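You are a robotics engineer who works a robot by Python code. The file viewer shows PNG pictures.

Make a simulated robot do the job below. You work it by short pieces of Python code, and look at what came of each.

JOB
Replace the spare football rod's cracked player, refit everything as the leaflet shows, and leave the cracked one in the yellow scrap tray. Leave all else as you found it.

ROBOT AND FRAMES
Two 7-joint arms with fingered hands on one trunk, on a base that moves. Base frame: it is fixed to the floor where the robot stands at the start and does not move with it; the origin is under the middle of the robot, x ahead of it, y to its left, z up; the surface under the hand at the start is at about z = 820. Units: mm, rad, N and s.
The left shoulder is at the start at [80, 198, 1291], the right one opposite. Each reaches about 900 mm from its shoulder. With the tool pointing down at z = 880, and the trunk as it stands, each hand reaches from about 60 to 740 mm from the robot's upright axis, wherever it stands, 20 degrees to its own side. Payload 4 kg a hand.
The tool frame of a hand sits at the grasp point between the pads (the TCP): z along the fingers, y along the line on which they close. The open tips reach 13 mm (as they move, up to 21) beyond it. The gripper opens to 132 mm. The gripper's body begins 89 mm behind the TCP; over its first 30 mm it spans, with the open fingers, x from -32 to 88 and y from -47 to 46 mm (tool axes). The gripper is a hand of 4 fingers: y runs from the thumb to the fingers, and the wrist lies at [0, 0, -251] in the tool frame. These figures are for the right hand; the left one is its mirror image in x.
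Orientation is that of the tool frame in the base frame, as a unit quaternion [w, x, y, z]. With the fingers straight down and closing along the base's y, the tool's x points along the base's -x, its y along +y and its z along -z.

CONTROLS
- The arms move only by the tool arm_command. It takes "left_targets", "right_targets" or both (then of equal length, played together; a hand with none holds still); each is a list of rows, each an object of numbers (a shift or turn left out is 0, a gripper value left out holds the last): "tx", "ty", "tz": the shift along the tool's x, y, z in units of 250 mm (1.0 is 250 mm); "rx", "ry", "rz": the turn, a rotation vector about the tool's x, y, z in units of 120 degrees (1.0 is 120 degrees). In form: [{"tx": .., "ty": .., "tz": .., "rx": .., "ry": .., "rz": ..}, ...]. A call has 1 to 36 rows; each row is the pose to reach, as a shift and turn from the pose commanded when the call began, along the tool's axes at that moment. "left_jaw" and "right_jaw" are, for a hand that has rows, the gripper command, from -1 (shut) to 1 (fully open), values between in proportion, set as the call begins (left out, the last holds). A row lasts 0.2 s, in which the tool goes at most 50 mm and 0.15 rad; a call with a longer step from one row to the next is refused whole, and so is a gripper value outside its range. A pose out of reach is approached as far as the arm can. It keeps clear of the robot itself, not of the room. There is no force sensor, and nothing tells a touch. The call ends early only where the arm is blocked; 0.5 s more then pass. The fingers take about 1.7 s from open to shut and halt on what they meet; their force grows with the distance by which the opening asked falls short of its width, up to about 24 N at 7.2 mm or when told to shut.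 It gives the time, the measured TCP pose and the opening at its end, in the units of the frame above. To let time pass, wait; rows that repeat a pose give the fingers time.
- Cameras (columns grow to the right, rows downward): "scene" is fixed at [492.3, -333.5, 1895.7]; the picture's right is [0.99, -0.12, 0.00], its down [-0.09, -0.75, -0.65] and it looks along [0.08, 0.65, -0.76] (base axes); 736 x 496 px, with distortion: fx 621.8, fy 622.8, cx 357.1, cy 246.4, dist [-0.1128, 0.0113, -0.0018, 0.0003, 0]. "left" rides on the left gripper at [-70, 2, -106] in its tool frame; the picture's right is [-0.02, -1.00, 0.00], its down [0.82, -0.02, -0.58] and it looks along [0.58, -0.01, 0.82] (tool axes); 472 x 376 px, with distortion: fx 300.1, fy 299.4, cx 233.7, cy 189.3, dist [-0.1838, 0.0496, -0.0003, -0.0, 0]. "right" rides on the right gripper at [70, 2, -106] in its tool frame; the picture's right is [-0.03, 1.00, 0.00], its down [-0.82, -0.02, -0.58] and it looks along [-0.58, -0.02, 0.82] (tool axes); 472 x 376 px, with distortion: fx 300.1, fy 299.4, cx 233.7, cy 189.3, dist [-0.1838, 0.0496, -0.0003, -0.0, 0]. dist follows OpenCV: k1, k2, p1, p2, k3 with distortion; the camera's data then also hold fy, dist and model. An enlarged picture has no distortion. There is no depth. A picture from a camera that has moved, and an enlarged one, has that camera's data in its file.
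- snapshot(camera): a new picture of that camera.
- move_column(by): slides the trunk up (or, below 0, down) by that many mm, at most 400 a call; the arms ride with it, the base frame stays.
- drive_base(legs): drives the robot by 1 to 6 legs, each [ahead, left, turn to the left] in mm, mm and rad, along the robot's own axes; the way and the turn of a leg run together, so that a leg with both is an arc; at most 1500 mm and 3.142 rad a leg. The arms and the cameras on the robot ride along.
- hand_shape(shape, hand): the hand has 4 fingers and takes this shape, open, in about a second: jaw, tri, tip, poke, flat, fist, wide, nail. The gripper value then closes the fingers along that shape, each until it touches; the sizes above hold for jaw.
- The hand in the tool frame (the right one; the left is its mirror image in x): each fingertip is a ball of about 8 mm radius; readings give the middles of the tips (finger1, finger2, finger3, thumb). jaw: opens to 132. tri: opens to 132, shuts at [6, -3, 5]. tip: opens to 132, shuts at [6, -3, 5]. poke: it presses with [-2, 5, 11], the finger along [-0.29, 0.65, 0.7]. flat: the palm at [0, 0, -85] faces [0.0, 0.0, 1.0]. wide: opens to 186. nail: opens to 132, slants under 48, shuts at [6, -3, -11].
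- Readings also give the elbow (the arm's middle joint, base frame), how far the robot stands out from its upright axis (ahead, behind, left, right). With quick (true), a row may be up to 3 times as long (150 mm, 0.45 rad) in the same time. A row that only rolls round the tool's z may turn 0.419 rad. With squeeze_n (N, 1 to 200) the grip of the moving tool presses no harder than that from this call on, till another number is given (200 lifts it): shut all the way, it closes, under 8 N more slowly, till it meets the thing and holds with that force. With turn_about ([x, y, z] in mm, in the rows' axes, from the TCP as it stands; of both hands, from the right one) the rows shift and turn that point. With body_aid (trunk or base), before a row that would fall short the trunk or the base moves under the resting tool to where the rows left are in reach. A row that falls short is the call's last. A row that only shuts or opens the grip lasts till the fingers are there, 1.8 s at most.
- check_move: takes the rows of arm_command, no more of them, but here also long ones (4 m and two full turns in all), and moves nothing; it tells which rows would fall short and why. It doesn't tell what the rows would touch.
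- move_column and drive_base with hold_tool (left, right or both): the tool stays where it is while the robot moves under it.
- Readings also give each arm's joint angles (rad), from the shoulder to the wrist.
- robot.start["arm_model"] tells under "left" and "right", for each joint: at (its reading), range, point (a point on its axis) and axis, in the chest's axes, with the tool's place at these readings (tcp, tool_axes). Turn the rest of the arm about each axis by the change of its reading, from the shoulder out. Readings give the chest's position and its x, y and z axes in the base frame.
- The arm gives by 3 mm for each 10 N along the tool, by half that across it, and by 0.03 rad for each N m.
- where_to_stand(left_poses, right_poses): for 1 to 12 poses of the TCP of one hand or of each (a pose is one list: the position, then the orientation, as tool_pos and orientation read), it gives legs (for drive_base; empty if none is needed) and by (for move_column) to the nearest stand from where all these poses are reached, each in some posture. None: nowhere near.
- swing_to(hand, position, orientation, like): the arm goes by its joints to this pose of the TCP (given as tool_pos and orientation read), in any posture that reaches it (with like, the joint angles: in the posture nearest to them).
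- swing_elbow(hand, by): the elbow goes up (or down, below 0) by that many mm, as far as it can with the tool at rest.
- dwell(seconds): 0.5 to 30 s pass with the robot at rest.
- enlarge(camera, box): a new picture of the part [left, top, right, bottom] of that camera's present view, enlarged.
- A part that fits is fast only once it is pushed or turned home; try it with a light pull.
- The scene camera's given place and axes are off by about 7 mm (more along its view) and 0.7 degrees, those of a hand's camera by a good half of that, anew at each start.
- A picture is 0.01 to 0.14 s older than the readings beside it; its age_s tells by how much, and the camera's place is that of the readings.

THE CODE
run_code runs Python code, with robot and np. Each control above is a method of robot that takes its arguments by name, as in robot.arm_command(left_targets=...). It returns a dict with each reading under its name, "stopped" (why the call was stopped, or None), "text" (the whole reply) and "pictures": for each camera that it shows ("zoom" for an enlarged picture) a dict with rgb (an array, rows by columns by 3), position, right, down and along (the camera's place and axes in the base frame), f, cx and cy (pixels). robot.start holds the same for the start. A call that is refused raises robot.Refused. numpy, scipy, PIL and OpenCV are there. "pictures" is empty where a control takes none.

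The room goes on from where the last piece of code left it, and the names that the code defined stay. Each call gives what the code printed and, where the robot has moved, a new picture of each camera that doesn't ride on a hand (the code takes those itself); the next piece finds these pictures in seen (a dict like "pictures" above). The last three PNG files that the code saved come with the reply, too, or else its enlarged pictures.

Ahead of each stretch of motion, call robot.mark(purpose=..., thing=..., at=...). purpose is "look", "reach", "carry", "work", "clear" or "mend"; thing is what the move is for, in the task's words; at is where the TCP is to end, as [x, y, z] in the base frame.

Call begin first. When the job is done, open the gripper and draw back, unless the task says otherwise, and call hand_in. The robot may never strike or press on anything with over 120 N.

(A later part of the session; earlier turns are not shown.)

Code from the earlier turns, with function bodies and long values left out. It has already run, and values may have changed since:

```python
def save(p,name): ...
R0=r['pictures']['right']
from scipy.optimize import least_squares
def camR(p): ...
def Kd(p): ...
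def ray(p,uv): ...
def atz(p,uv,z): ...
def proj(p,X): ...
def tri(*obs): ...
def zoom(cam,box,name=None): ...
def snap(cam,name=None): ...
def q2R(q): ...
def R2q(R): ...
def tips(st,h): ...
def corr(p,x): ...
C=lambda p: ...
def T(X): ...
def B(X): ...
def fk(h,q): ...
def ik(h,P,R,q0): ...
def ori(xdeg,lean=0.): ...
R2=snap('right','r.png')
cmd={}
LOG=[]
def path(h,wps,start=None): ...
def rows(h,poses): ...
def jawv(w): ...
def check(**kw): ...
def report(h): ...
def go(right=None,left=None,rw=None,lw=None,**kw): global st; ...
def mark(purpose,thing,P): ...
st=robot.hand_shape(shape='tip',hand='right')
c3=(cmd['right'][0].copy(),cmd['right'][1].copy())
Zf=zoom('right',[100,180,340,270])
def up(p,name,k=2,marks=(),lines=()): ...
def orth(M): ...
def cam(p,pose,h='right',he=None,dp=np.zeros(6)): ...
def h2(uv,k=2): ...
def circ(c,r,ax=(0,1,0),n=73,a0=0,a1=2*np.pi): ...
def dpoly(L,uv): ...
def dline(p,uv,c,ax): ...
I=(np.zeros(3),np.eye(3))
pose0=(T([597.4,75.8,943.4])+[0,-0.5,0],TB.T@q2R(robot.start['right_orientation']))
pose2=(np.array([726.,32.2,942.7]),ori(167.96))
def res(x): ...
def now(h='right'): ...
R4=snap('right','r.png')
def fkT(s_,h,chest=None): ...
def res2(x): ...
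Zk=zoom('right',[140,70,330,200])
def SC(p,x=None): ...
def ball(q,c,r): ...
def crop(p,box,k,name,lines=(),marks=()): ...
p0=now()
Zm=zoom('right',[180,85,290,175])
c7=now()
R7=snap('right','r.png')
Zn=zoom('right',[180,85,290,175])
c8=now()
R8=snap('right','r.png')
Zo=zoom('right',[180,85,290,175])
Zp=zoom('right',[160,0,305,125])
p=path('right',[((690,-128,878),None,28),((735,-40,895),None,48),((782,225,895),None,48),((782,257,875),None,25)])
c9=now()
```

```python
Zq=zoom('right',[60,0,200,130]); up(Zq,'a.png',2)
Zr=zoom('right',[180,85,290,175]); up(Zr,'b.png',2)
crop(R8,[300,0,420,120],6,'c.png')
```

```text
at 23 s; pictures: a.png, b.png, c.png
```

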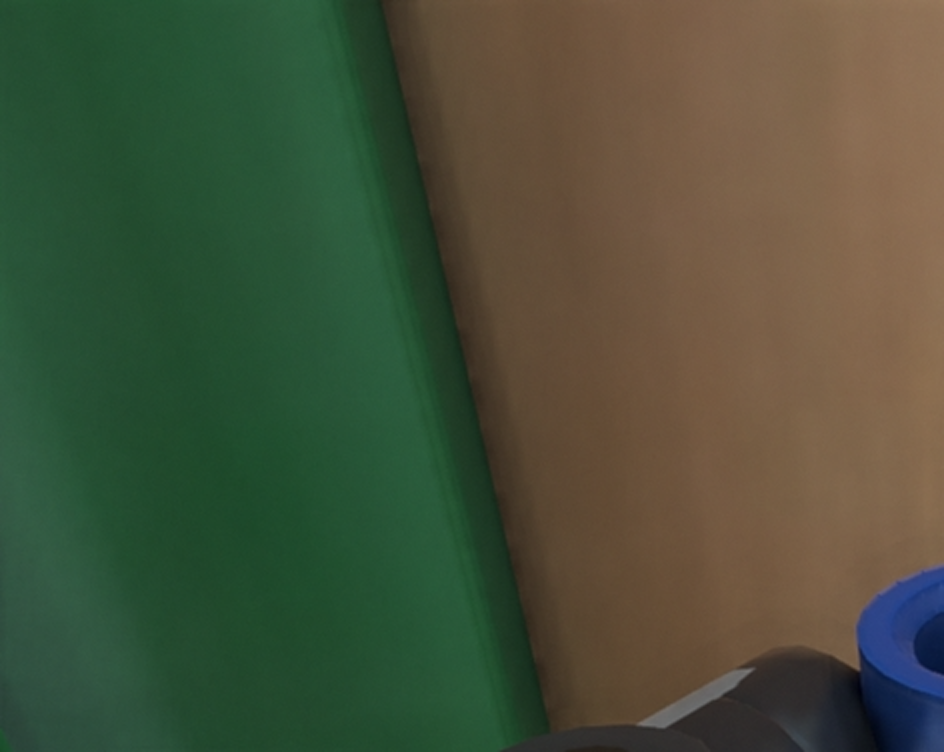

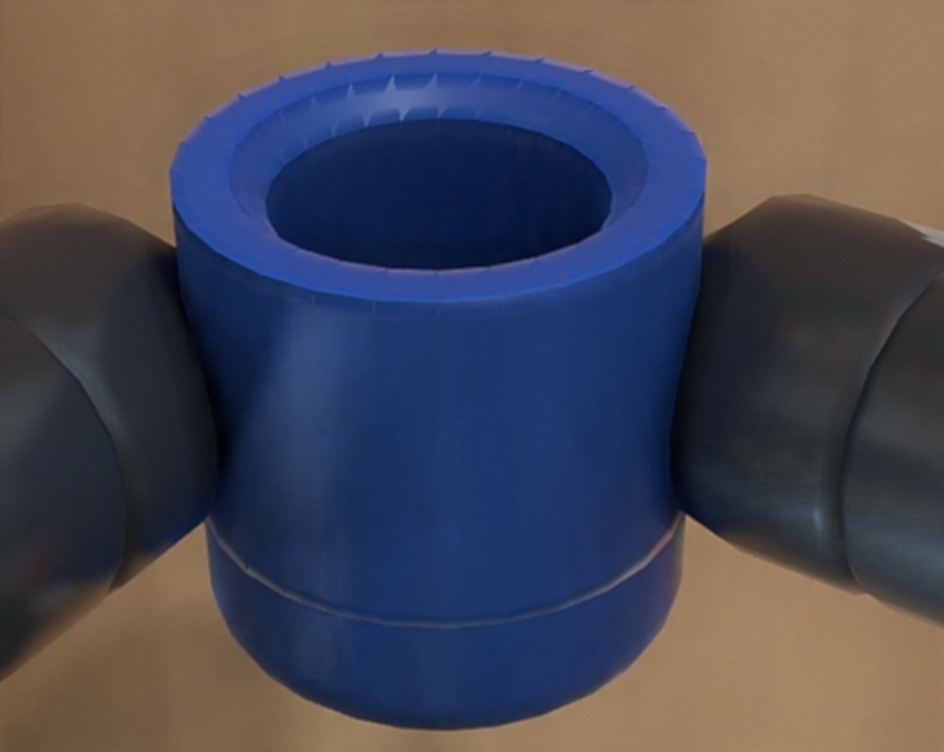

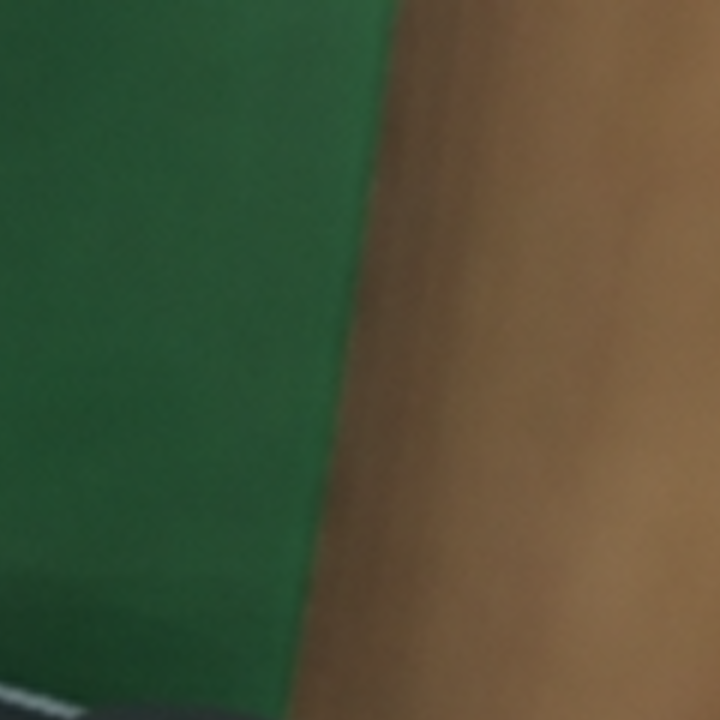

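```python
def sz_line(q,uv):
    o,v=ray(q,uv); return o[0],o[2],v[0]/v[2]
def hit(q1,u1,q2,u2):
    s1,z1,k1=sz_line(q1,u1); s2,z2,k2=sz_line(q2,u2)
    z=(s2-s1+k1*z1-k2*z2)/(k1-k2); return s1+k1*(z-z1),z
q8=cam(R8,c8); u8=(300+(347+.5)/6-.5,(360+.5)/6-.5)
for ds in (0,-1.5):
    q9=cam(Zq,c9,dp=np.array([ds,0,1,0,0,0]))
    s_,z_=hit(q8,u8,q9,h2((420,376))); 
    a,b,k=sz_line(q9,h2((469,376))); print('mat top',s_,z_,'bottom z',b+(s_+.5-a)/k)
# mat width from the end corners in R8 and R3
for p,c,us in ((R8,c8,[(97,256),(341,256)]),(R7,c7,[(143,290),(312,289)])):
    print([atz(cam(p,c),u,829) for u in us])
print('corner', tri((cam(R0,pose0),(225,246)),(cam(R7,c7),(312,289)),(cam(Zf,c3),h2((791,419)))))
for i,(c,s_) in enumerate(LOG):
    p,R=fkT(s_,'right'); print(c['right'][0],(p-c['right'][0]+[283.5,231,1295.5]),T(s_['right_tool_pos'])-c['right'][0],s_['chest position'][2])
```

```text
mat top 727.8401584886752 833.2826444529016 bottom z 822.5148331405634
mat top 727.0935449885975 835.1568853394914 bottom z 824.549850343308
[array([ 591.44, -206.31,  829.  ]), array([ 743.21, -208.03,  829.  ])]
[array([ 614.12, -208.44,  829.  ]), array([ 729.84, -208.69,  829.  ])]
corner (array([ 726.96, -201.33,  832.74]), [0.82, 1.56, 0.8])
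[ 675. -100.  900.] [-1.34 -0.28  3.96] [ 0.29  0.11 -0.3 ] 1294.5
[677.  -99.5 858.5] [-2.53 -0.1   1.46] [-2.29  1.22  0.9 ] 1295.8
[678.3 -99.5 857.3] [-1.94 -0.81  2.31] [-1.63  0.17  2.5 ] 1295.9
[ 678.3 -102.   852.5] [-3.4  -0.13  1.16] [-0.74 -0.11  2.1 ] 1295.7
[ 678.3 -102.   852.5] [-2.73  0.33  1.69] [-0.47  1.49 -0.1 ] 1295.7
[ 678.3 -134.   852.5] [-2.54 -0.02  2.07] [-1.38  0.78  0.7 ] 1295.7
[782. 257. 875.] [-5.05 -0.23  3.94] [-2.7   0.96  2.  ] 1296.3
at 23 s; pictures: none, as the robot has not moved
```

```python
mark('carry','cap',(782,257,835.5))
go(right=path('right',[((782,257,843),None,16),((782,257,835.5),None,4)]))
c10=now(); Zs=zoom('right',[180,85,290,175]); up(Zs,'a.png',2); R10=snap('right','r.png')
```

```text
t 23.8 stopped None ["right joints allow a turn about the tool's z of: [0.349, -5.934]"]
right cmd [782.  257.  835.5] err [-1.23  2.33  2.7 ] rot [ 0.   0.  -0.1] w 15.2 q [-0.49, 0.323, 0.257, 1.356, 2.157, 2.503, 2.644] chest z 1296.4
   tips [[17.4, 16.2, 4.7], [-17.4, 6.6, 0.8], [-18.3, -5.9, 0.8], [18.5, -16.0, 5.1]]
at 24 s; pictures: scene, a.png, r.png
```

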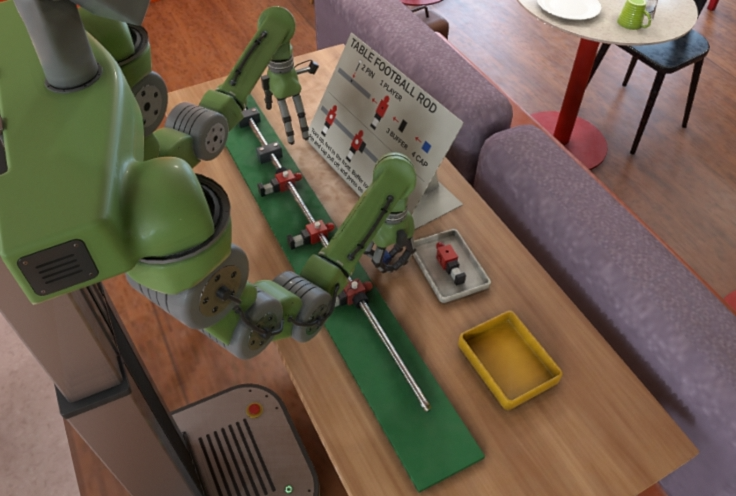

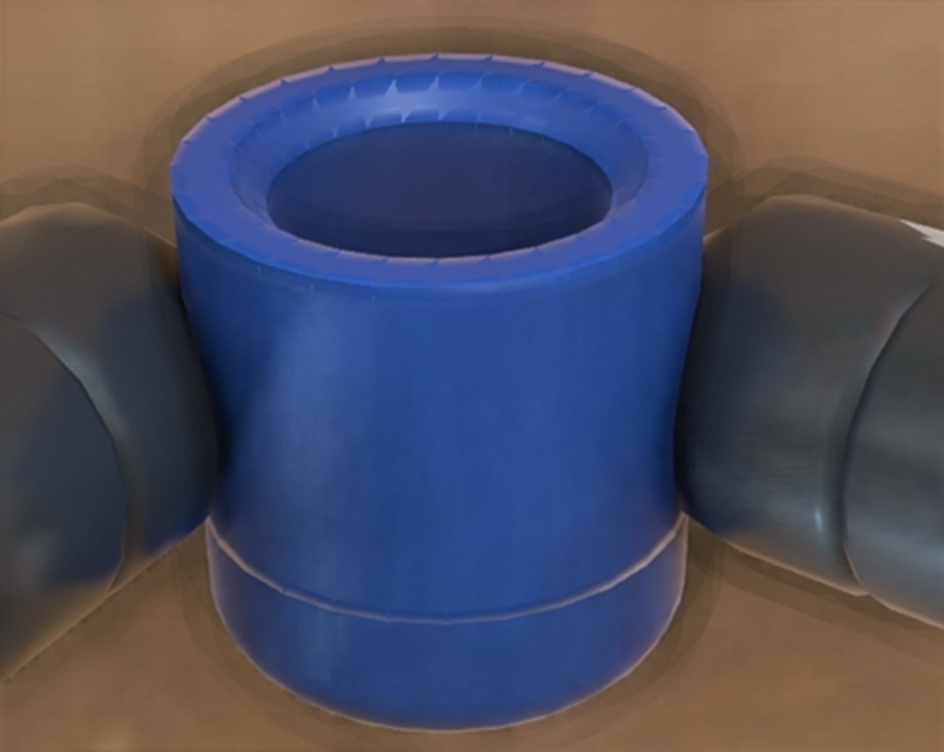

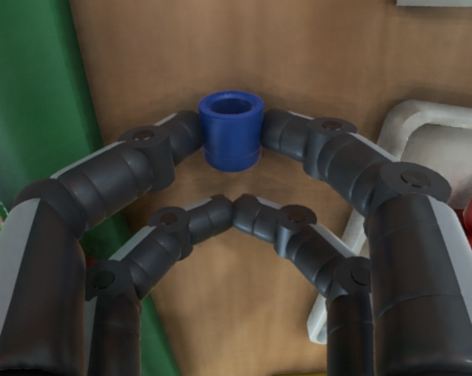

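```python
mark('clear','cap',(782,257,834.5))
go(right=path('right',[((782,257,834.5),None,4)])*3,rw=32)
c11=now(); Zt=zoom('right',[180,85,290,175]); up(Zt,'a.png',2); R11=snap('right','r.png')
```

```text
t 24.9 stopped None ["right joints allow a turn about the tool's z of: [0.349, -5.934]"]
right cmd [782.  257.  834.5] err [0.18 0.1  2.2 ] rot [ 0.   0.  -0.1] w 30.4 q [-0.489, 0.323, 0.253, 1.356, 2.162, 2.498, 2.648] chest z 1296.3
   tips [[18.0, 24.8, 6.4], [-17.3, 20.2, 4.0], [-18.4, -19.5, 3.6], [19.0, -24.1, 4.5]]
at 25 s; pictures: scene, a.png, r.png
```

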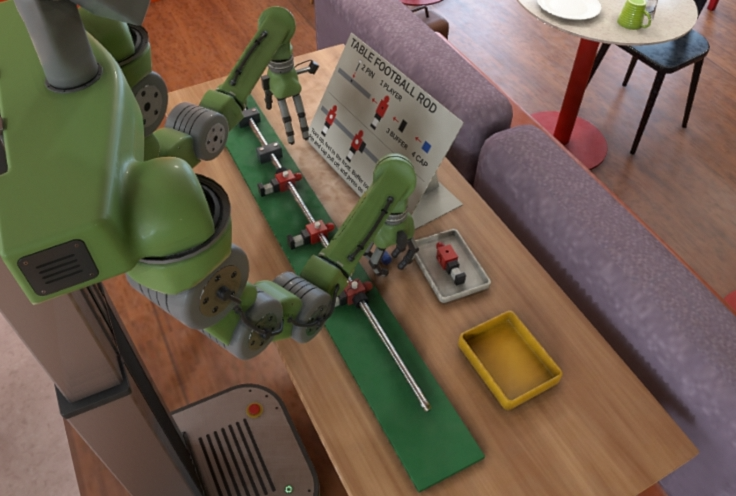

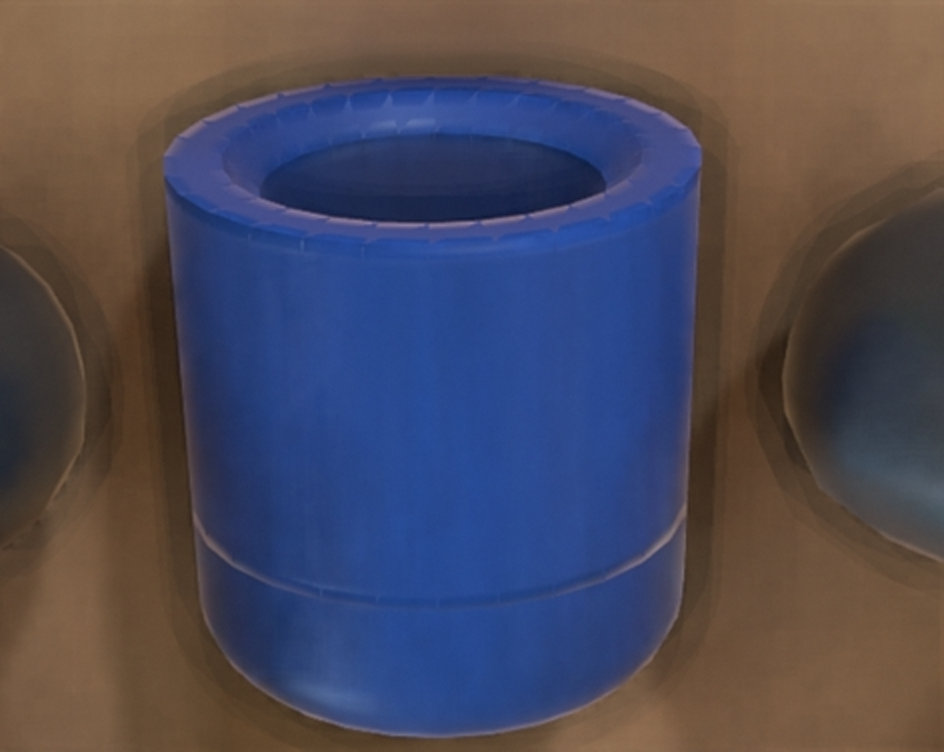

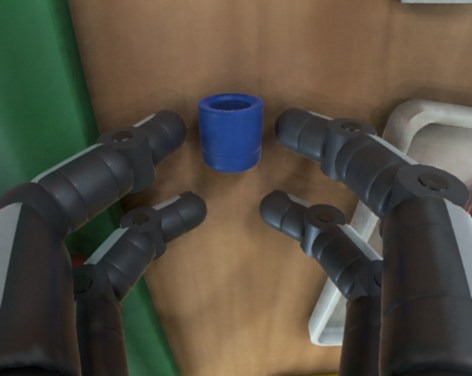

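```python
mark('reach','buffer',(678,173,895))
p=path('right',[((782,257,865),None,16),((765,245,900),None,40),((678,173,900),None,40)])
go(right=p,rw=46)
c12=now(); R12=snap('right','r.png'); Zu=zoom('right',[130,0,340,168]); up(Zu,'a.png',2)
Zv=zoom('scene',[360,220,440,280],'b.png')
```

```text
t 27.4 stopped None ["right joints allow a turn about the tool's z of: [0.698, -5.585]"]
right cmd [678. 173. 900.] err [-3.37 -1.71  2.5 ] rot [ 0.   0.  -0.1] w 45.8 q [-0.414, -0.487, 1.171, 1.382, 1.831, 2.88, 2.241] chest z 1296.0
   tips [[18.0, 31.2, 4.7], [-18.1, 31.2, 5.0], [-17.7, -30.5, 4.6], [18.9, -31.0, 5.0]]
at 27 s; pictures: scene, r.png, a.png, b.png
```

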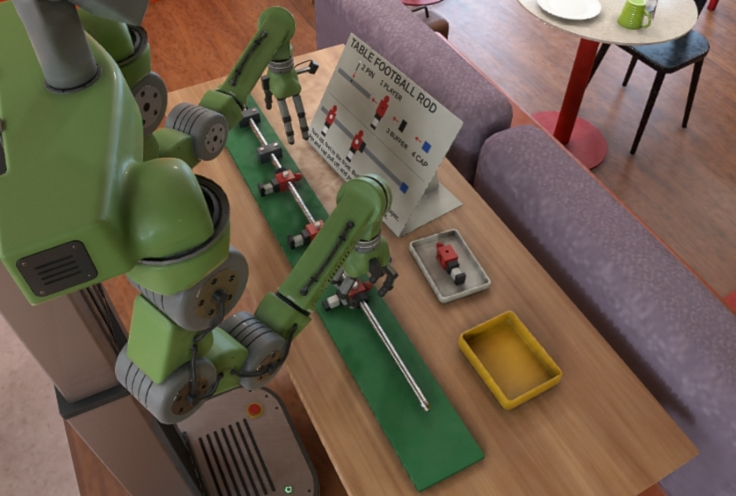

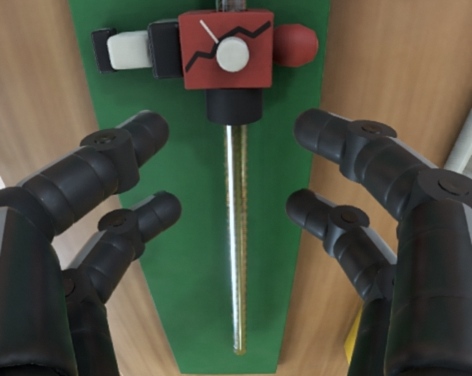

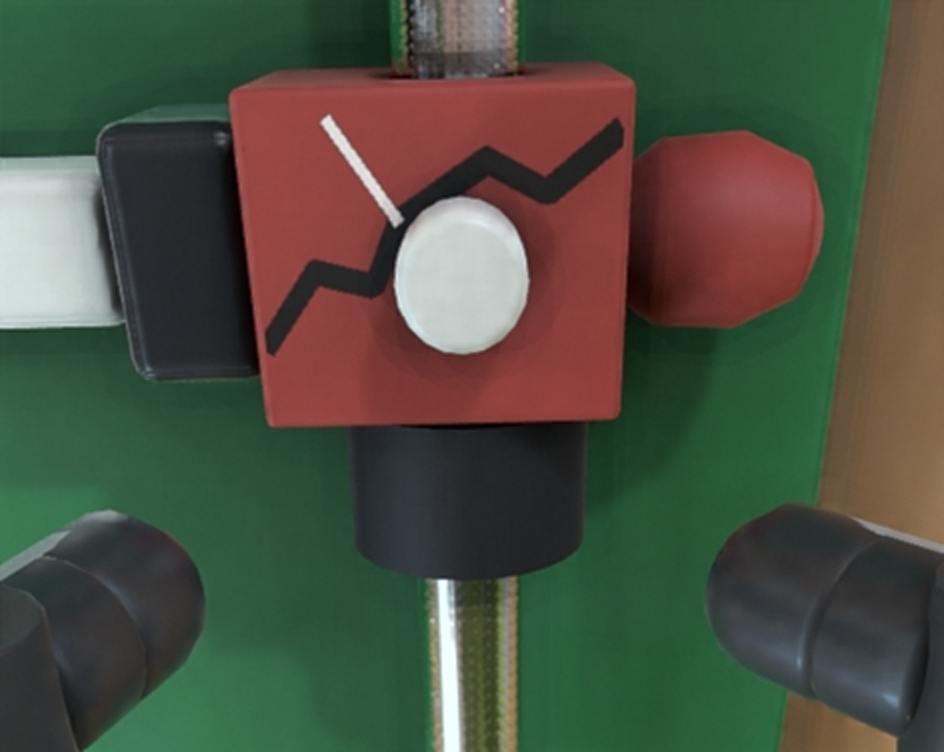

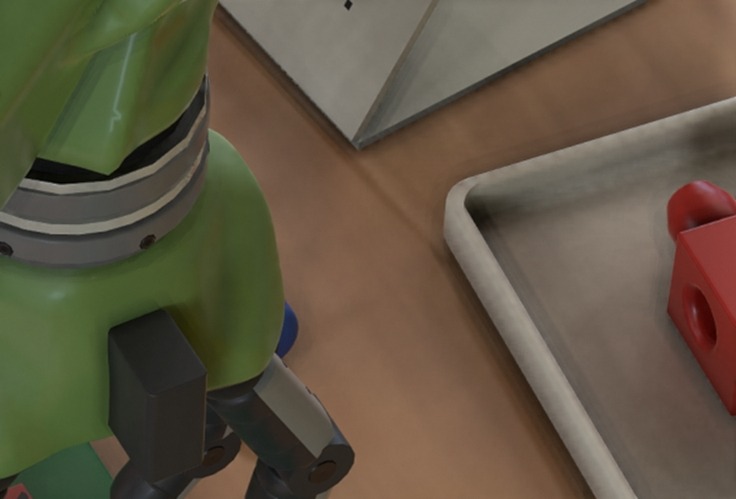

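```python
q=cam(Zu,c12)
for z in (846.5,849):
    print('z',z)
    print(' rod',[atz(q,h2(u),z) for u in [(390,20),(527,20),(420,740),(521,740)]])
    print(' rod end',atz(cam(R12,c12),(240,353),z))
    print(' buffer sides',[atz(q,h2(u),z) for u in [(350,430),(587,425),(356,540),(583,535)]])
    print(' buffer top',[atz(q,h2(u),z+14.5) for u in [(468,427),(470,578)]])
    print(' body top',[atz(q,h2(u),z+15) for u in [(229,93),(636,82),(620,418),(268,427)]])
    print(' body bottom',[atz(q,h2(u),z-15) for u in [(276,70),(603,62)]])
    print(' pin',[atz(q,h2(u),z+25) for u in [(395,283),(529,280),(462,354)]])
    print(' shorts',[atz(q,h2(u),z+12) for u in [(100,130),(140,380),(255,377)]])
    print(' head',[atz(q,h2(u),z) for u in [(823,220),(740,131),(720,327)]])
    print(' legs/foot',[atz(cam(R12,c12),u,z+9) for u in [(107,37),(112,69),(150,67)]],[atz(cam(R12,c12),u,z+15) for u in [(91,32),(97,72)]])
```

```text
z 846.5
 rod [array([671.94, 234.52, 846.5 ]), array([686.32, 234.2 , 846.5 ]), array([671.19, 147.06, 846.5 ]), array([686.04, 146.76, 846.5 ])]
 rod end [679.62 -94.28 846.5 ]
 buffer sides [array([664.41, 192.21, 846.5 ]), array([694.11, 192.2 , 846.5 ]), array([664.08, 177.85, 846.5 ]), array([694.09, 177.91, 846.5 ])]
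 buffer top [array([679.36, 196.49, 861.  ]), array([679.21, 178.34, 861.  ])]
 body top [array([656.76, 229.2 , 861.5 ]), array([696.35, 229.24, 861.5 ]), array([696.45, 197.28, 861.5 ]), array([656.78, 197.12, 861.5 ])]
 body bottom [array([657.38, 229.76, 831.5 ]), array([695.81, 229.7 , 831.5 ])]
 pin [array([672.6, 213.6, 871.5]), array([685.72, 213.59, 871.5 ]), array([679.  , 206.84, 871.5 ])]
 shorts [array([642.74, 226.16, 858.5 ]), array([642.41, 201.78, 858.5 ]), array([655.44, 201.83, 858.5 ])]
 head [array([720.15, 214.63, 846.5 ]), array([709.74, 223.62, 846.5 ]), array([709.57, 203.4 , 846.5 ])]
 legs/foot [array([621.73, 222.23, 855.5 ]), array([621.19, 207.3 , 855.5 ]), array([640.02, 206.92, 855.5 ])] [array([617.23, 225.67, 861.5 ]), array([616.07, 207.75, 861.5 ])]
z 849
 rod [array([672.09, 234.55, 849.  ]), array([686.22, 234.24, 849.  ]), array([671.34, 148.53, 849.  ]), array([685.95, 148.24, 849.  ])]
 rod end [679.64 -88.84 849.  ]
 buffer sides [array([664.68, 192.94, 849.  ]), array([693.89, 192.93, 849.  ]), array([664.35, 178.81, 849.  ]), array([693.87, 178.88, 849.  ])]
 buffer top [array([679.38, 197.22, 863.5 ]), array([679.24, 179.4 , 863.5 ])]
 body top [array([657.19, 229.34, 864.  ]), array([696.06, 229.37, 864.  ]), array([696.17, 197.99, 864.  ]), array([657.21, 197.84, 864.  ])]
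 body bottom [array([657.73, 229.86, 834.  ]), array([695.58, 229.8 , 834.  ])]
 pin [array([672.76, 214.05, 874.  ]), array([685.62, 214.04, 874.  ]), array([679.04, 207.43, 874.  ])]
 shorts [array([643.41, 226.34, 861.  ]), array([643.09, 202.4 , 861.  ]), array([655.89, 202.45, 861.  ])]
 head [array([719.5 , 214.99, 849.  ]), array([709.27, 223.83, 849.  ]), array([709.1 , 203.94, 849.  ])]
 legs/foot [array([622.76, 222.48, 858.  ]), array([622.23, 207.81, 858.  ]), array([640.73, 207.43, 858.  ])] [array([618.39, 225.87, 864.  ]), array([617.25, 208.28, 864.  ])]
at 27 s; pictures: none, as the robot has not moved
```

```python
def pinch(Pp,R,h='right'): return np.array(Pp,float)-R@np.array([18. if h=='right' else -18.,0,5])
RB=ori(90,-28)
Pb=pinch((679,187.3,847.3),RB); print(Pb, Pb+RB@[-18,0,5])
mark('reach','buffer',Pb)
p=path('right',[(Pb+[0,-4,22],RB,20,0.13),(Pb,RB,8)])
check(right=p); go(right=p)
c13=now(); R13=snap('right','r.png'); Zw=zoom('right',[145,50,325,194]); 
q=cam(Zw,c13); up(Zw,'a.png',2,lines=[proj(q,circ((679,196.8,847.3),14.9)),proj(q,circ((679,178.8,847.3),14.9))],marks=proj(cam(Zw,I),st['right_fingertips']))
```

```text
[679.   169.06 843.26] [679.   155.51 830.4 ]
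every row is in reach
right fingertips at the last pose, as now bent (base frame): [[600.0, 422.0, 848.0], [611.0, 392.0, 832.0], [553.0, 371.0, 832.0], [541.0, 401.0, 849.0]]
t 29.1 stopped None ["right joints allow a turn about the tool's z of: [0.524, -5.411]"]
right cmd [679.   169.06 843.26] err [-1.85 -1.05 11.04] rot [ 0.02 -0.27 -0.4 ] w 47.2 q [-0.052, -0.335, 0.6, 1.731, 2.698, 2.473, 2.435] chest z 1293.7
   tips [[18.0, 31.2, 4.7], [-17.9, 30.1, 4.4], [-17.4, -31.2, 4.1], [18.9, -31.0, 5.0]]
at 29 s; pictures: scene, r.png, a.png
```

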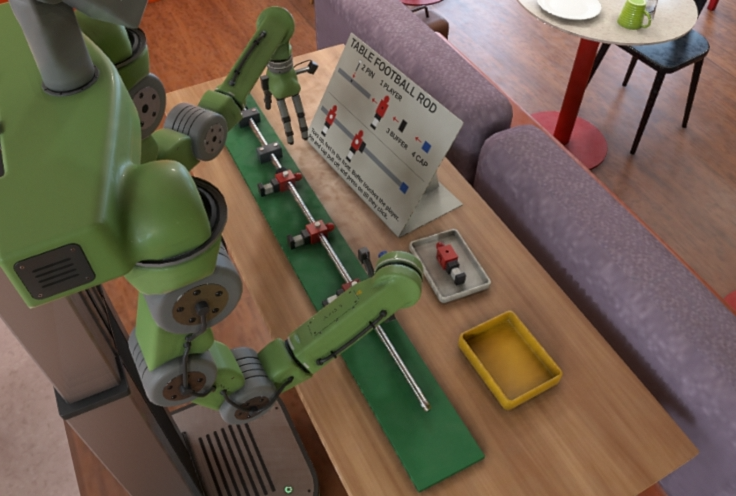

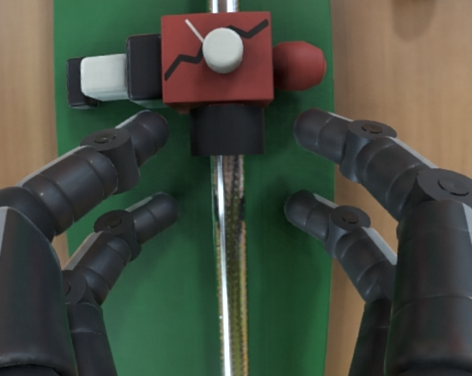

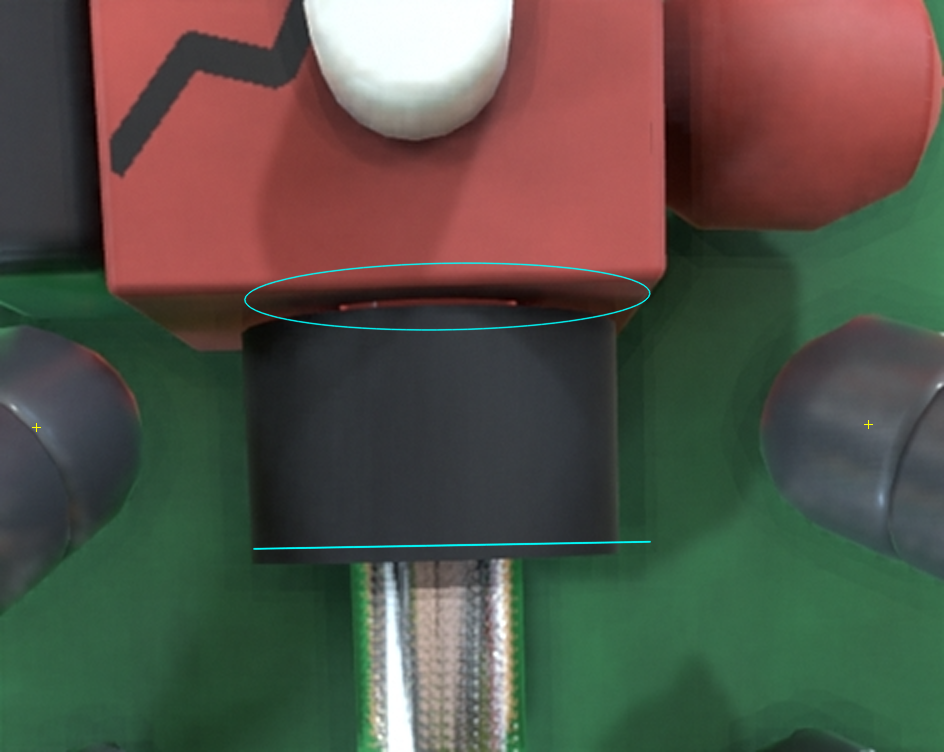

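```python
def atx(q,uv,x):
    o,v=ray(q,uv); return o+v*(x-o[0])/v[0]
for nm,p,us in (('46',R4,[(107,139),(369,128),(452,187)]),('16',R7,[(143,135),(333,125),(418,179)]),('32',R11,[(122,136),(351,127),(436,183)]),('132',R0,[(12,146),(455,138)])):
    print(nm,[atx(cam(p,I),u,27.5).round(1) for u in us])
for nm,p,us in (('46 far',R4,[(117,220),(347,216),(68,287)]),('16 far',R7,[(170,218),(298,214),(102,278),(361,276)])):
    print(nm,[atx(cam(p,I),u,-8.5).round(1) for u in us])
q=cam(Zk,I); print('knuckle rim',[atx(q,h2(u),27.2).round(1) for u in [(35,385),(170,395),(60,343),(30,450)]])
RB=ori(90,25); Pb=pinch((678.7,187.0,848.3),RB); print(Pb,'idle',Pb+RB@[-18,0,5],'bulge',Pb+RB@[88,0,-89],Pb+RB@[88,0,-119])
p=path('right',[(cmd['right'][0]+[0,0,22],ori(90,-22),22),(pinch((678.7,183,866),RB),RB,20,0.14),(Pb,RB,7)]); check(right=p)
print(np.array([[*(P+R@[18,0,5]),*(P+R@[-18,0,5])] for P,R in p]))
```

```text
46 [array([ 27.5, -35.9, -20.6]), array([ 27.5,  42.9, -15.9]), array([ 27.5,  51.2, -47.9])]
16 [array([ 27.5, -25.2, -18.9]), array([ 27.5,  32. , -13.9]), array([ 27.5,  44.1, -44.4])]
32 [array([ 27.5, -31.7, -18.9]), array([ 27.5,  37.3, -15.4]), array([ 27.5,  47.9, -46.2])]
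132 [array([ 27.5, -68.4, -21.8]), array([ 27.5,  69.4, -21.9])]
46 far [array([ -8.5, -43.5, -15.4]), array([ -8.5,  43.1, -14.9]), array([ -8.5, -49.9, -46.9])]
16 far [array([ -8.5, -23.1, -14.3]), array([ -8.5,  24.7, -13.1]), array([ -8.5, -39.9, -42.9]), array([ -8.5,  39.3, -43.1])]
knuckle rim [array([ 27.2, -24.9, -18.3]), array([ 27.2, -16.3, -20.1]), array([ 27.2, -24.9, -11.8]), array([ 27.2, -23. , -27. ])]
[678.7  172.8  860.44] idle [678.7  154.37 863.51] bulge [678.7  290.17 903.91] [678.7  302.85 931.1 ]
every row is in reach
right fingertips at the last pose, as now bent (base frame): [[599.0, 422.0, 849.0], [610.0, 391.0, 866.0], [553.0, 370.0, 866.0], [541.0, 401.0, 849.0]]
[[679.   187.62 867.37 679.   154.24 853.89]
 [678.95 187.69 866.97 678.95 152.79 858.16]
 [678.9  187.41 866.57 678.9  151.63 862.6 ]
 [678.85 186.79 866.23 678.85 150.8  867.17]
 [678.8  185.84 865.99 678.8  150.31 871.83]
 [678.75 184.57 865.9  678.75 150.17 876.53]
 [678.7  183.   866.   678.7  150.37 881.21]
 [678.7  184.33 860.1  678.7  151.71 875.31]
 [678.7  185.67 854.2  678.7  153.04 869.41]
 [678.7  187.   848.3  678.7  154.37 863.51]]
at 29 s; pictures: scene
```

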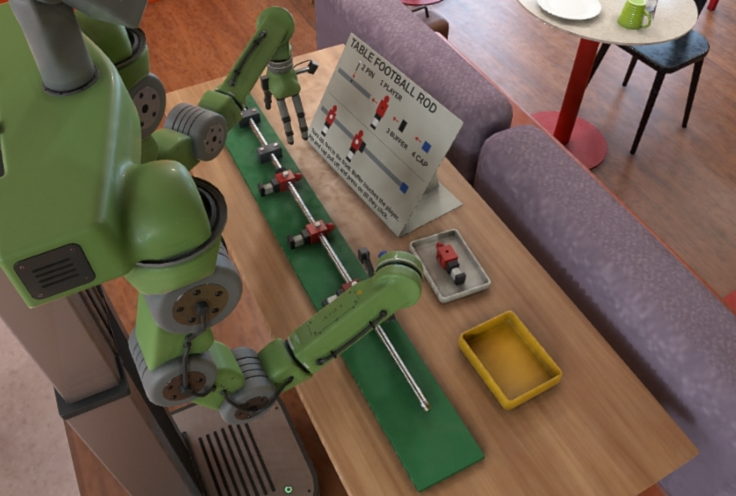

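```python
Pb=pinch((678.5,186.3,848.0),RB)
mark('mend','buffer',Pb)
p=path('right',[(cmd['right'][0]+[0,0,22],ori(90,-22),22),(pinch((678.5,183,866),RB),RB,20,0.14),(Pb,RB,7)])
go(right=p)
c14=now(); R14=snap('right','r.png'); Zw=zoom('right',[145,50,325,194]); 
q=cam(Zw,c14); up(Zw,'a.png',2,lines=[proj(q,circ((679,196.8,847.3),14.9)),proj(q,circ((679,178.8,847.3),14.9))],marks=proj(cam(Zw,I),st['right_fingertips']))
```

```text
t 31.7 stopped None ["right joints allow a turn about the tool's z of: [0.524, -5.76]"]
right cmd [678.5  172.1  860.14] err [-2.29  0.31  2.16] rot [-0.05 -0.05 -0.27] w 45.5 q [-0.661, -0.377, 1.262, 0.881, 1.604, 2.712, 2.524] chest z 1299.8
   tips [[18.0, 31.2, 4.7], [-18.1, 30.6, 6.1], [-18.5, -30.7, 5.1], [18.9, -31.0, 5.0]]
at 32 s; pictures: scene, r.png, a.png
```

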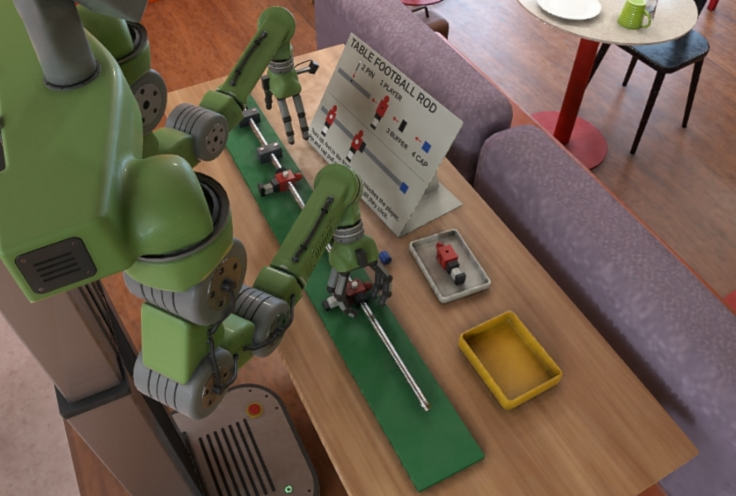

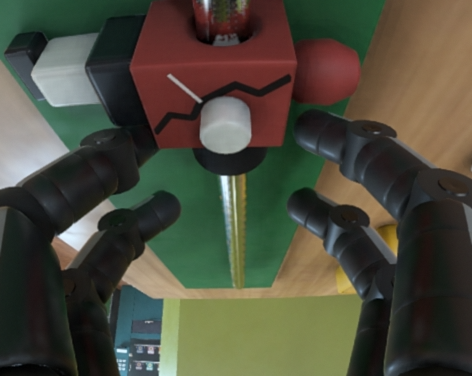

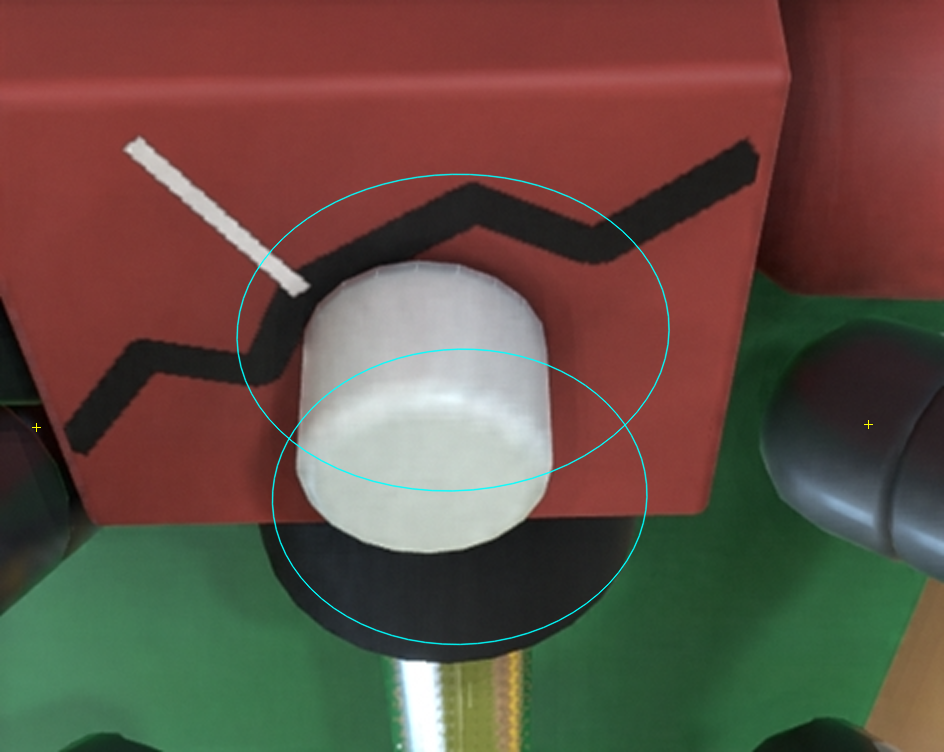

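```python
Zx=zoom('right',[0,0,200,160]); Zy=zoom('right',[110,0,370,200]); up(Zx,'a.png',2); up(Zy,'b.png',2)
def res(x):
    d12,d14=x[:3],x[3:6]; s0,s1,t0,t1,zt,ps,pt,pr,ph,bs,bz,br,bt=x[6:]
    z3=np.zeros(3); r=[]
    qa=cam(Zu,c12,dp=np.r_[d12,z3]); qb=cam(Zw,c14,dp=np.r_[d14,z3]); qc=cam(R14,c14,dp=np.r_[d14,z3])
    for X,u in (((s0,t1,zt),(229,93)),((s1,t1,zt),(636,82)),((s1,t0,zt),(621,419)),((s0,t0,zt),(267,428))): r+=list((proj(qa,X)-h2(u))/1.2)
    for X,u in (((s1,t1,zt),(792,72)),((s1,t0,zt),(708,515)),((s0,t0,zt),(92,527))): r+=list((proj(qb,X)-h2(u))/1.5)
    r+=list((proj(qc,(s0,t1,zt))-(130.5,66))/.8)
    A=proj(qb,circ((ps,pt,zt),pr,(0,0,1))); r+=[dpoly(A,h2(u)) for u in [(425,261),(350,279),(510,287),(304,335),(545,330)]]
    A=proj(qb,circ((ps,pt,zt+ph),pr-.4,(0,0,1))); r+=[dpoly(A,h2(u)) for u in [(428,552),(330,517),(525,515)]]
    A=proj(qa,circ((ps,pt,zt+ph),pr-.4,(0,0,1))); r+=[dpoly(A,h2(u)) for u in [(462,354),(415,335),(512,330)]]
    A=proj(qa,circ((ps,pt,zt),pr,(0,0,1))); r+=[dpoly(A,h2(u)) for u in [(462,197)]]
    A=proj(qb,circ((bs,bt,bz),br)); r+=[dpoly(A,h2(u)) for u in [(450,661),(290,590),(600,597),(350,640),(550,636)]]
    A=proj(qa,circ((bs,bt,bz),br)); r+=[dpoly(A,h2(u)) for u in [(470,578),(357,545),(583,538),(400,570),(540,568)]]
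    return np.r_[r,d12/1.0,d14/1.0]
s=least_squares(res,np.r_[np.zeros(6),657,696.3,197.4,229.3,862,679,213.5,6.5,10,679,847.3,15,179]); x=s.x
print(x[:6]); print(dict(zip('s0 s1 t0 t1 zt ps pt pr ph bs bz br bt'.split(),x[6:].round(2)))); print(s.fun.round(1))
print('buffer centre vs pinch point',np.array([x[15],x[18]+9,x[16]])-(c14[0]+x[3:6]+c14[1]@[18,0,5]))
```

```text
[-0.49 -0.26 -0.16  0.49  0.26  0.16]
{'s0': np.float64(657.13), 's1': np.float64(695.36), 't0': np.float64(198.33), 't1': np.float64(229.47), 'zt': np.float64(865.89), 'ps': np.float64(678.55), 'pt': np.float64(213.14), 'pr': np.float64(6.42), 'ph': np.float64(8.68), 'bs': np.float64(678.74), 'bz': np.float64(849.47), 'br': np.float64(14.62), 'bt': np.float64(179.45)}
[ 0.1 -1.4  0.1 -1.3 -0.7 -0.4  0.5 -1.   0.4  1.1 -0.1  0.8  0.6  0.5 -1.   2.   1.2  0.9  1.  -1.  -0.6 -0.9  0.8  0.2  1.2  0.1 -0.7 -2.7 -0.1  0.5  0.1
 -0.2 -0.1  0.  -0.6  0.1  0.2 -0.1 -0.5 -0.3 -0.2  0.5  0.3  0.2]
buffer centre vs pinch point [-0.25  1.89  1.32]
at 32 s; pictures: a.png, b.png
```

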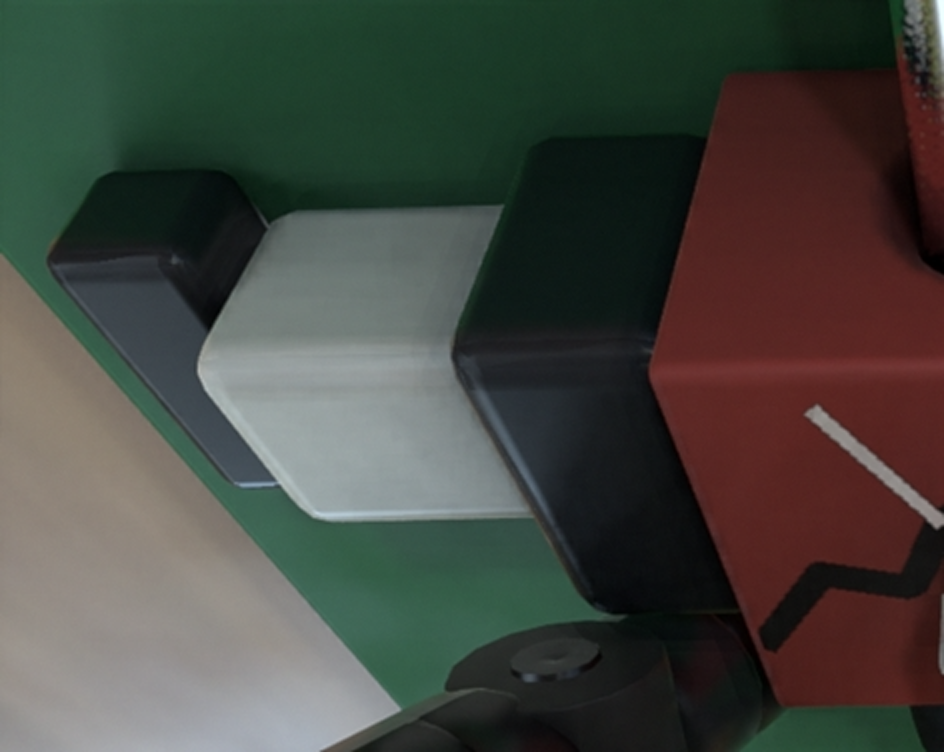

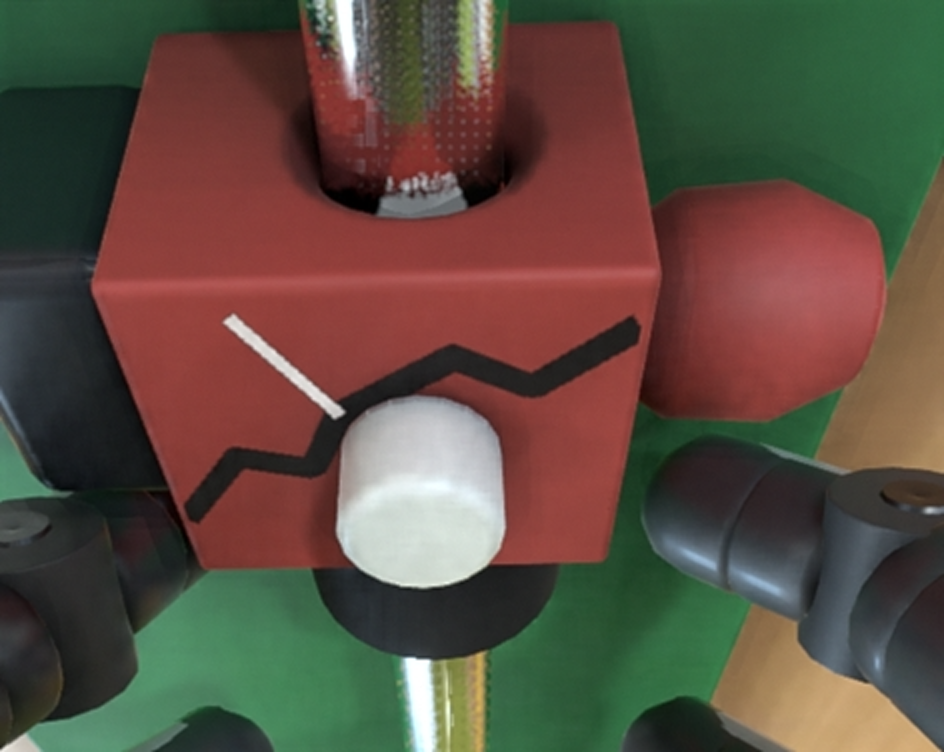

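```python
Pb=cmd['right'][0]+[-0.3,0.5,1.2]
mark('reach','buffer',Pb)
go(right=[(Pb,RB)]*4,rw=18)
c15=now(); R15=snap('right','r.png'); Zz=zoom('right',[130,80,340,248]); up(Zz,'a.png',2)
```

```text
t 33.6 stopped None ["right joints allow a turn about the tool's z of: [0.524, -5.76]"]
right cmd [678.2  172.6  861.34] err [-1.05  0.31  1.86] rot [ 0.01 -0.09 -0.  ] w 20.9 q [-0.665, -0.377, 1.271, 0.878, 1.599, 2.717, 2.52] chest z 1299.8
   tips [[17.6, 18.7, 4.8], [-17.7, 6.1, 0.2], [-18.3, -5.4, 1.3], [18.6, -20.4, 4.7]]
at 34 s; pictures: scene, r.png, a.png
```

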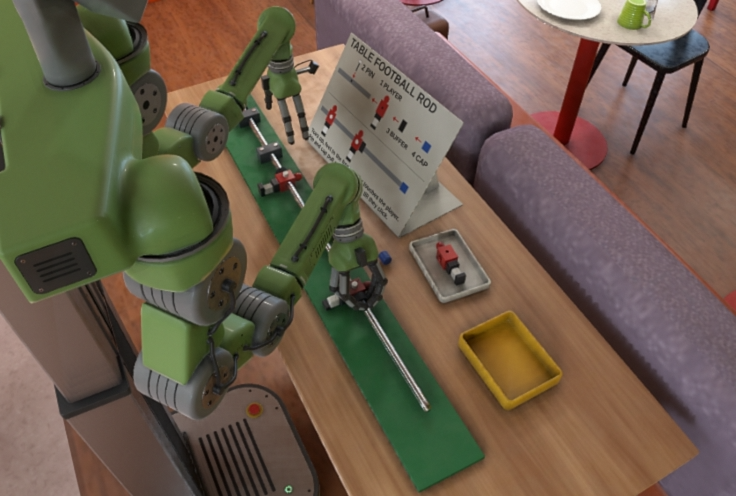

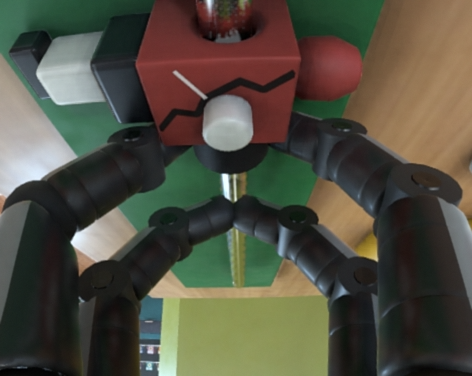

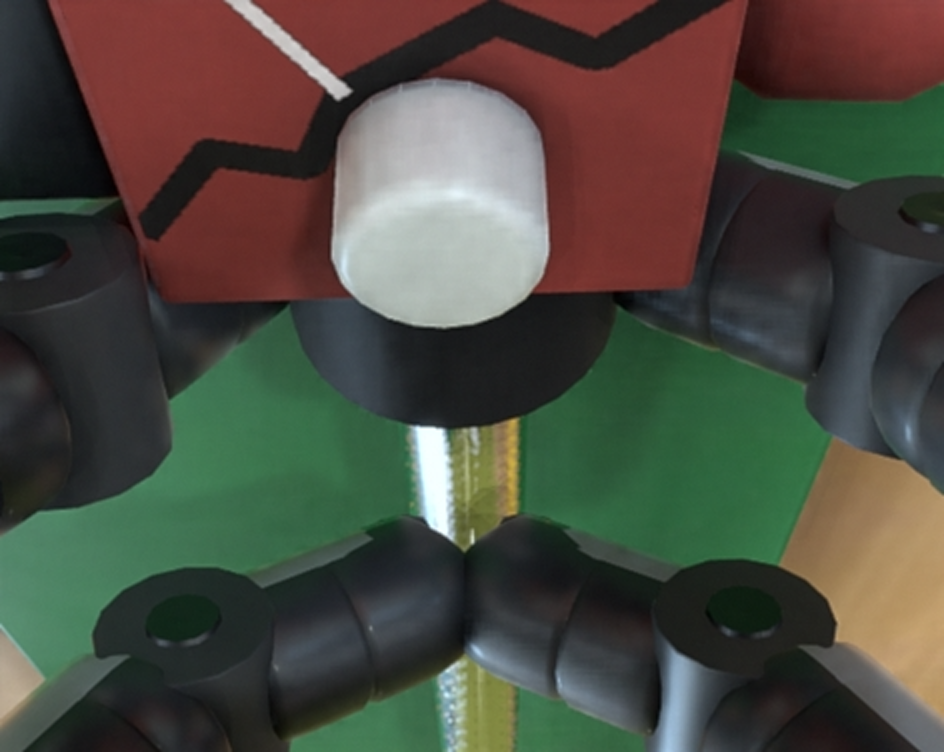

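```python
P=cmd['right'][0].copy(); Pe=P+[0.3,-246,0.3]
mark('work','buffer',Pe)
p=path('right',[(P+[0,-6,0],RB,6),(P+[0,-18,0],RB,12),(P+[0.3,-234,0.3],RB,22),(Pe,RB,12)]); check(right=p)
go(right=p)
c16=now(); R16=snap('right','r.png'); ZA=zoom('right',[145,60,325,204]); up(ZA,'a.png',2)
```

```text
every row is in reach
right fingertips at the last pose, as now bent (base frame): [[674.0, 186.0, 850.0], [672.0, 153.0, 869.0], [661.0, 149.0, 869.0], [637.0, 174.0, 850.0]]
t 36.6 stopped None ["right joints allow a turn about the tool's z of: [1.396, -5.411]"]
right cmd [678.5  -73.4  861.64] err [-0.84  1.53  1.56] rot [ 0.11 -0.05 -0.11] w 21.0 q [0.003, -0.656, 1.175, 1.342, 1.841, 2.314, 2.166] chest z 1299.6
   tips [[17.6, 20.2, 5.3], [-17.7, 6.1, 0.2], [-17.9, -6.4, 0.0], [18.1, -21.2, 5.1]]
at 37 s; pictures: scene, r.png, a.png
```

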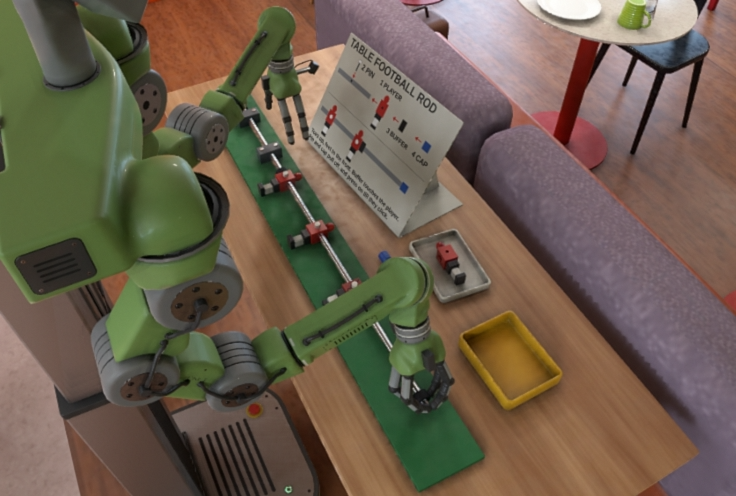

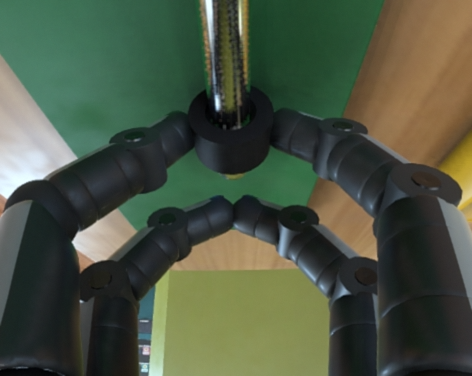

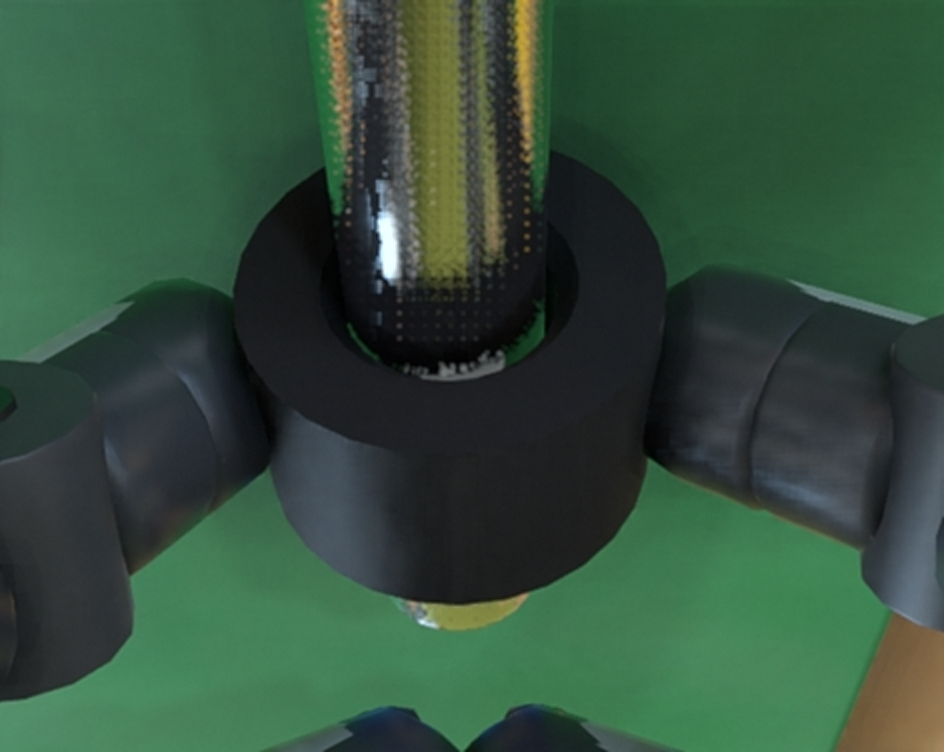

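```python
P=cmd['right'][0].copy(); Pe=P+[0,-50,0]
mark('work','buffer',Pe)
go(right=path('right',[(Pe,RB,13)]))
c17=now(); R17=snap('right','r.png'); ZB=zoom('right',[145,40,325,184]); up(ZB,'a.png',2)
```

```text
t 38.0 stopped None ["right joints allow a turn about the tool's z of: [1.222, 0.0]"]
right cmd [ 678.5  -123.4   861.64] err [-1.89 -0.    1.86] rot [ 0.04  0.01 -0.29] w 20.9 q [0.159, -0.621, 1.141, 1.354, 1.909, 2.225, 2.079] chest z 1299.6
   tips [[17.6, 20.2, 5.3], [-17.4, 6.8, 1.3], [-18.2, -7.3, 0.9], [18.1, -21.2, 5.1]]
at 38 s; pictures: scene, r.png, a.png
```

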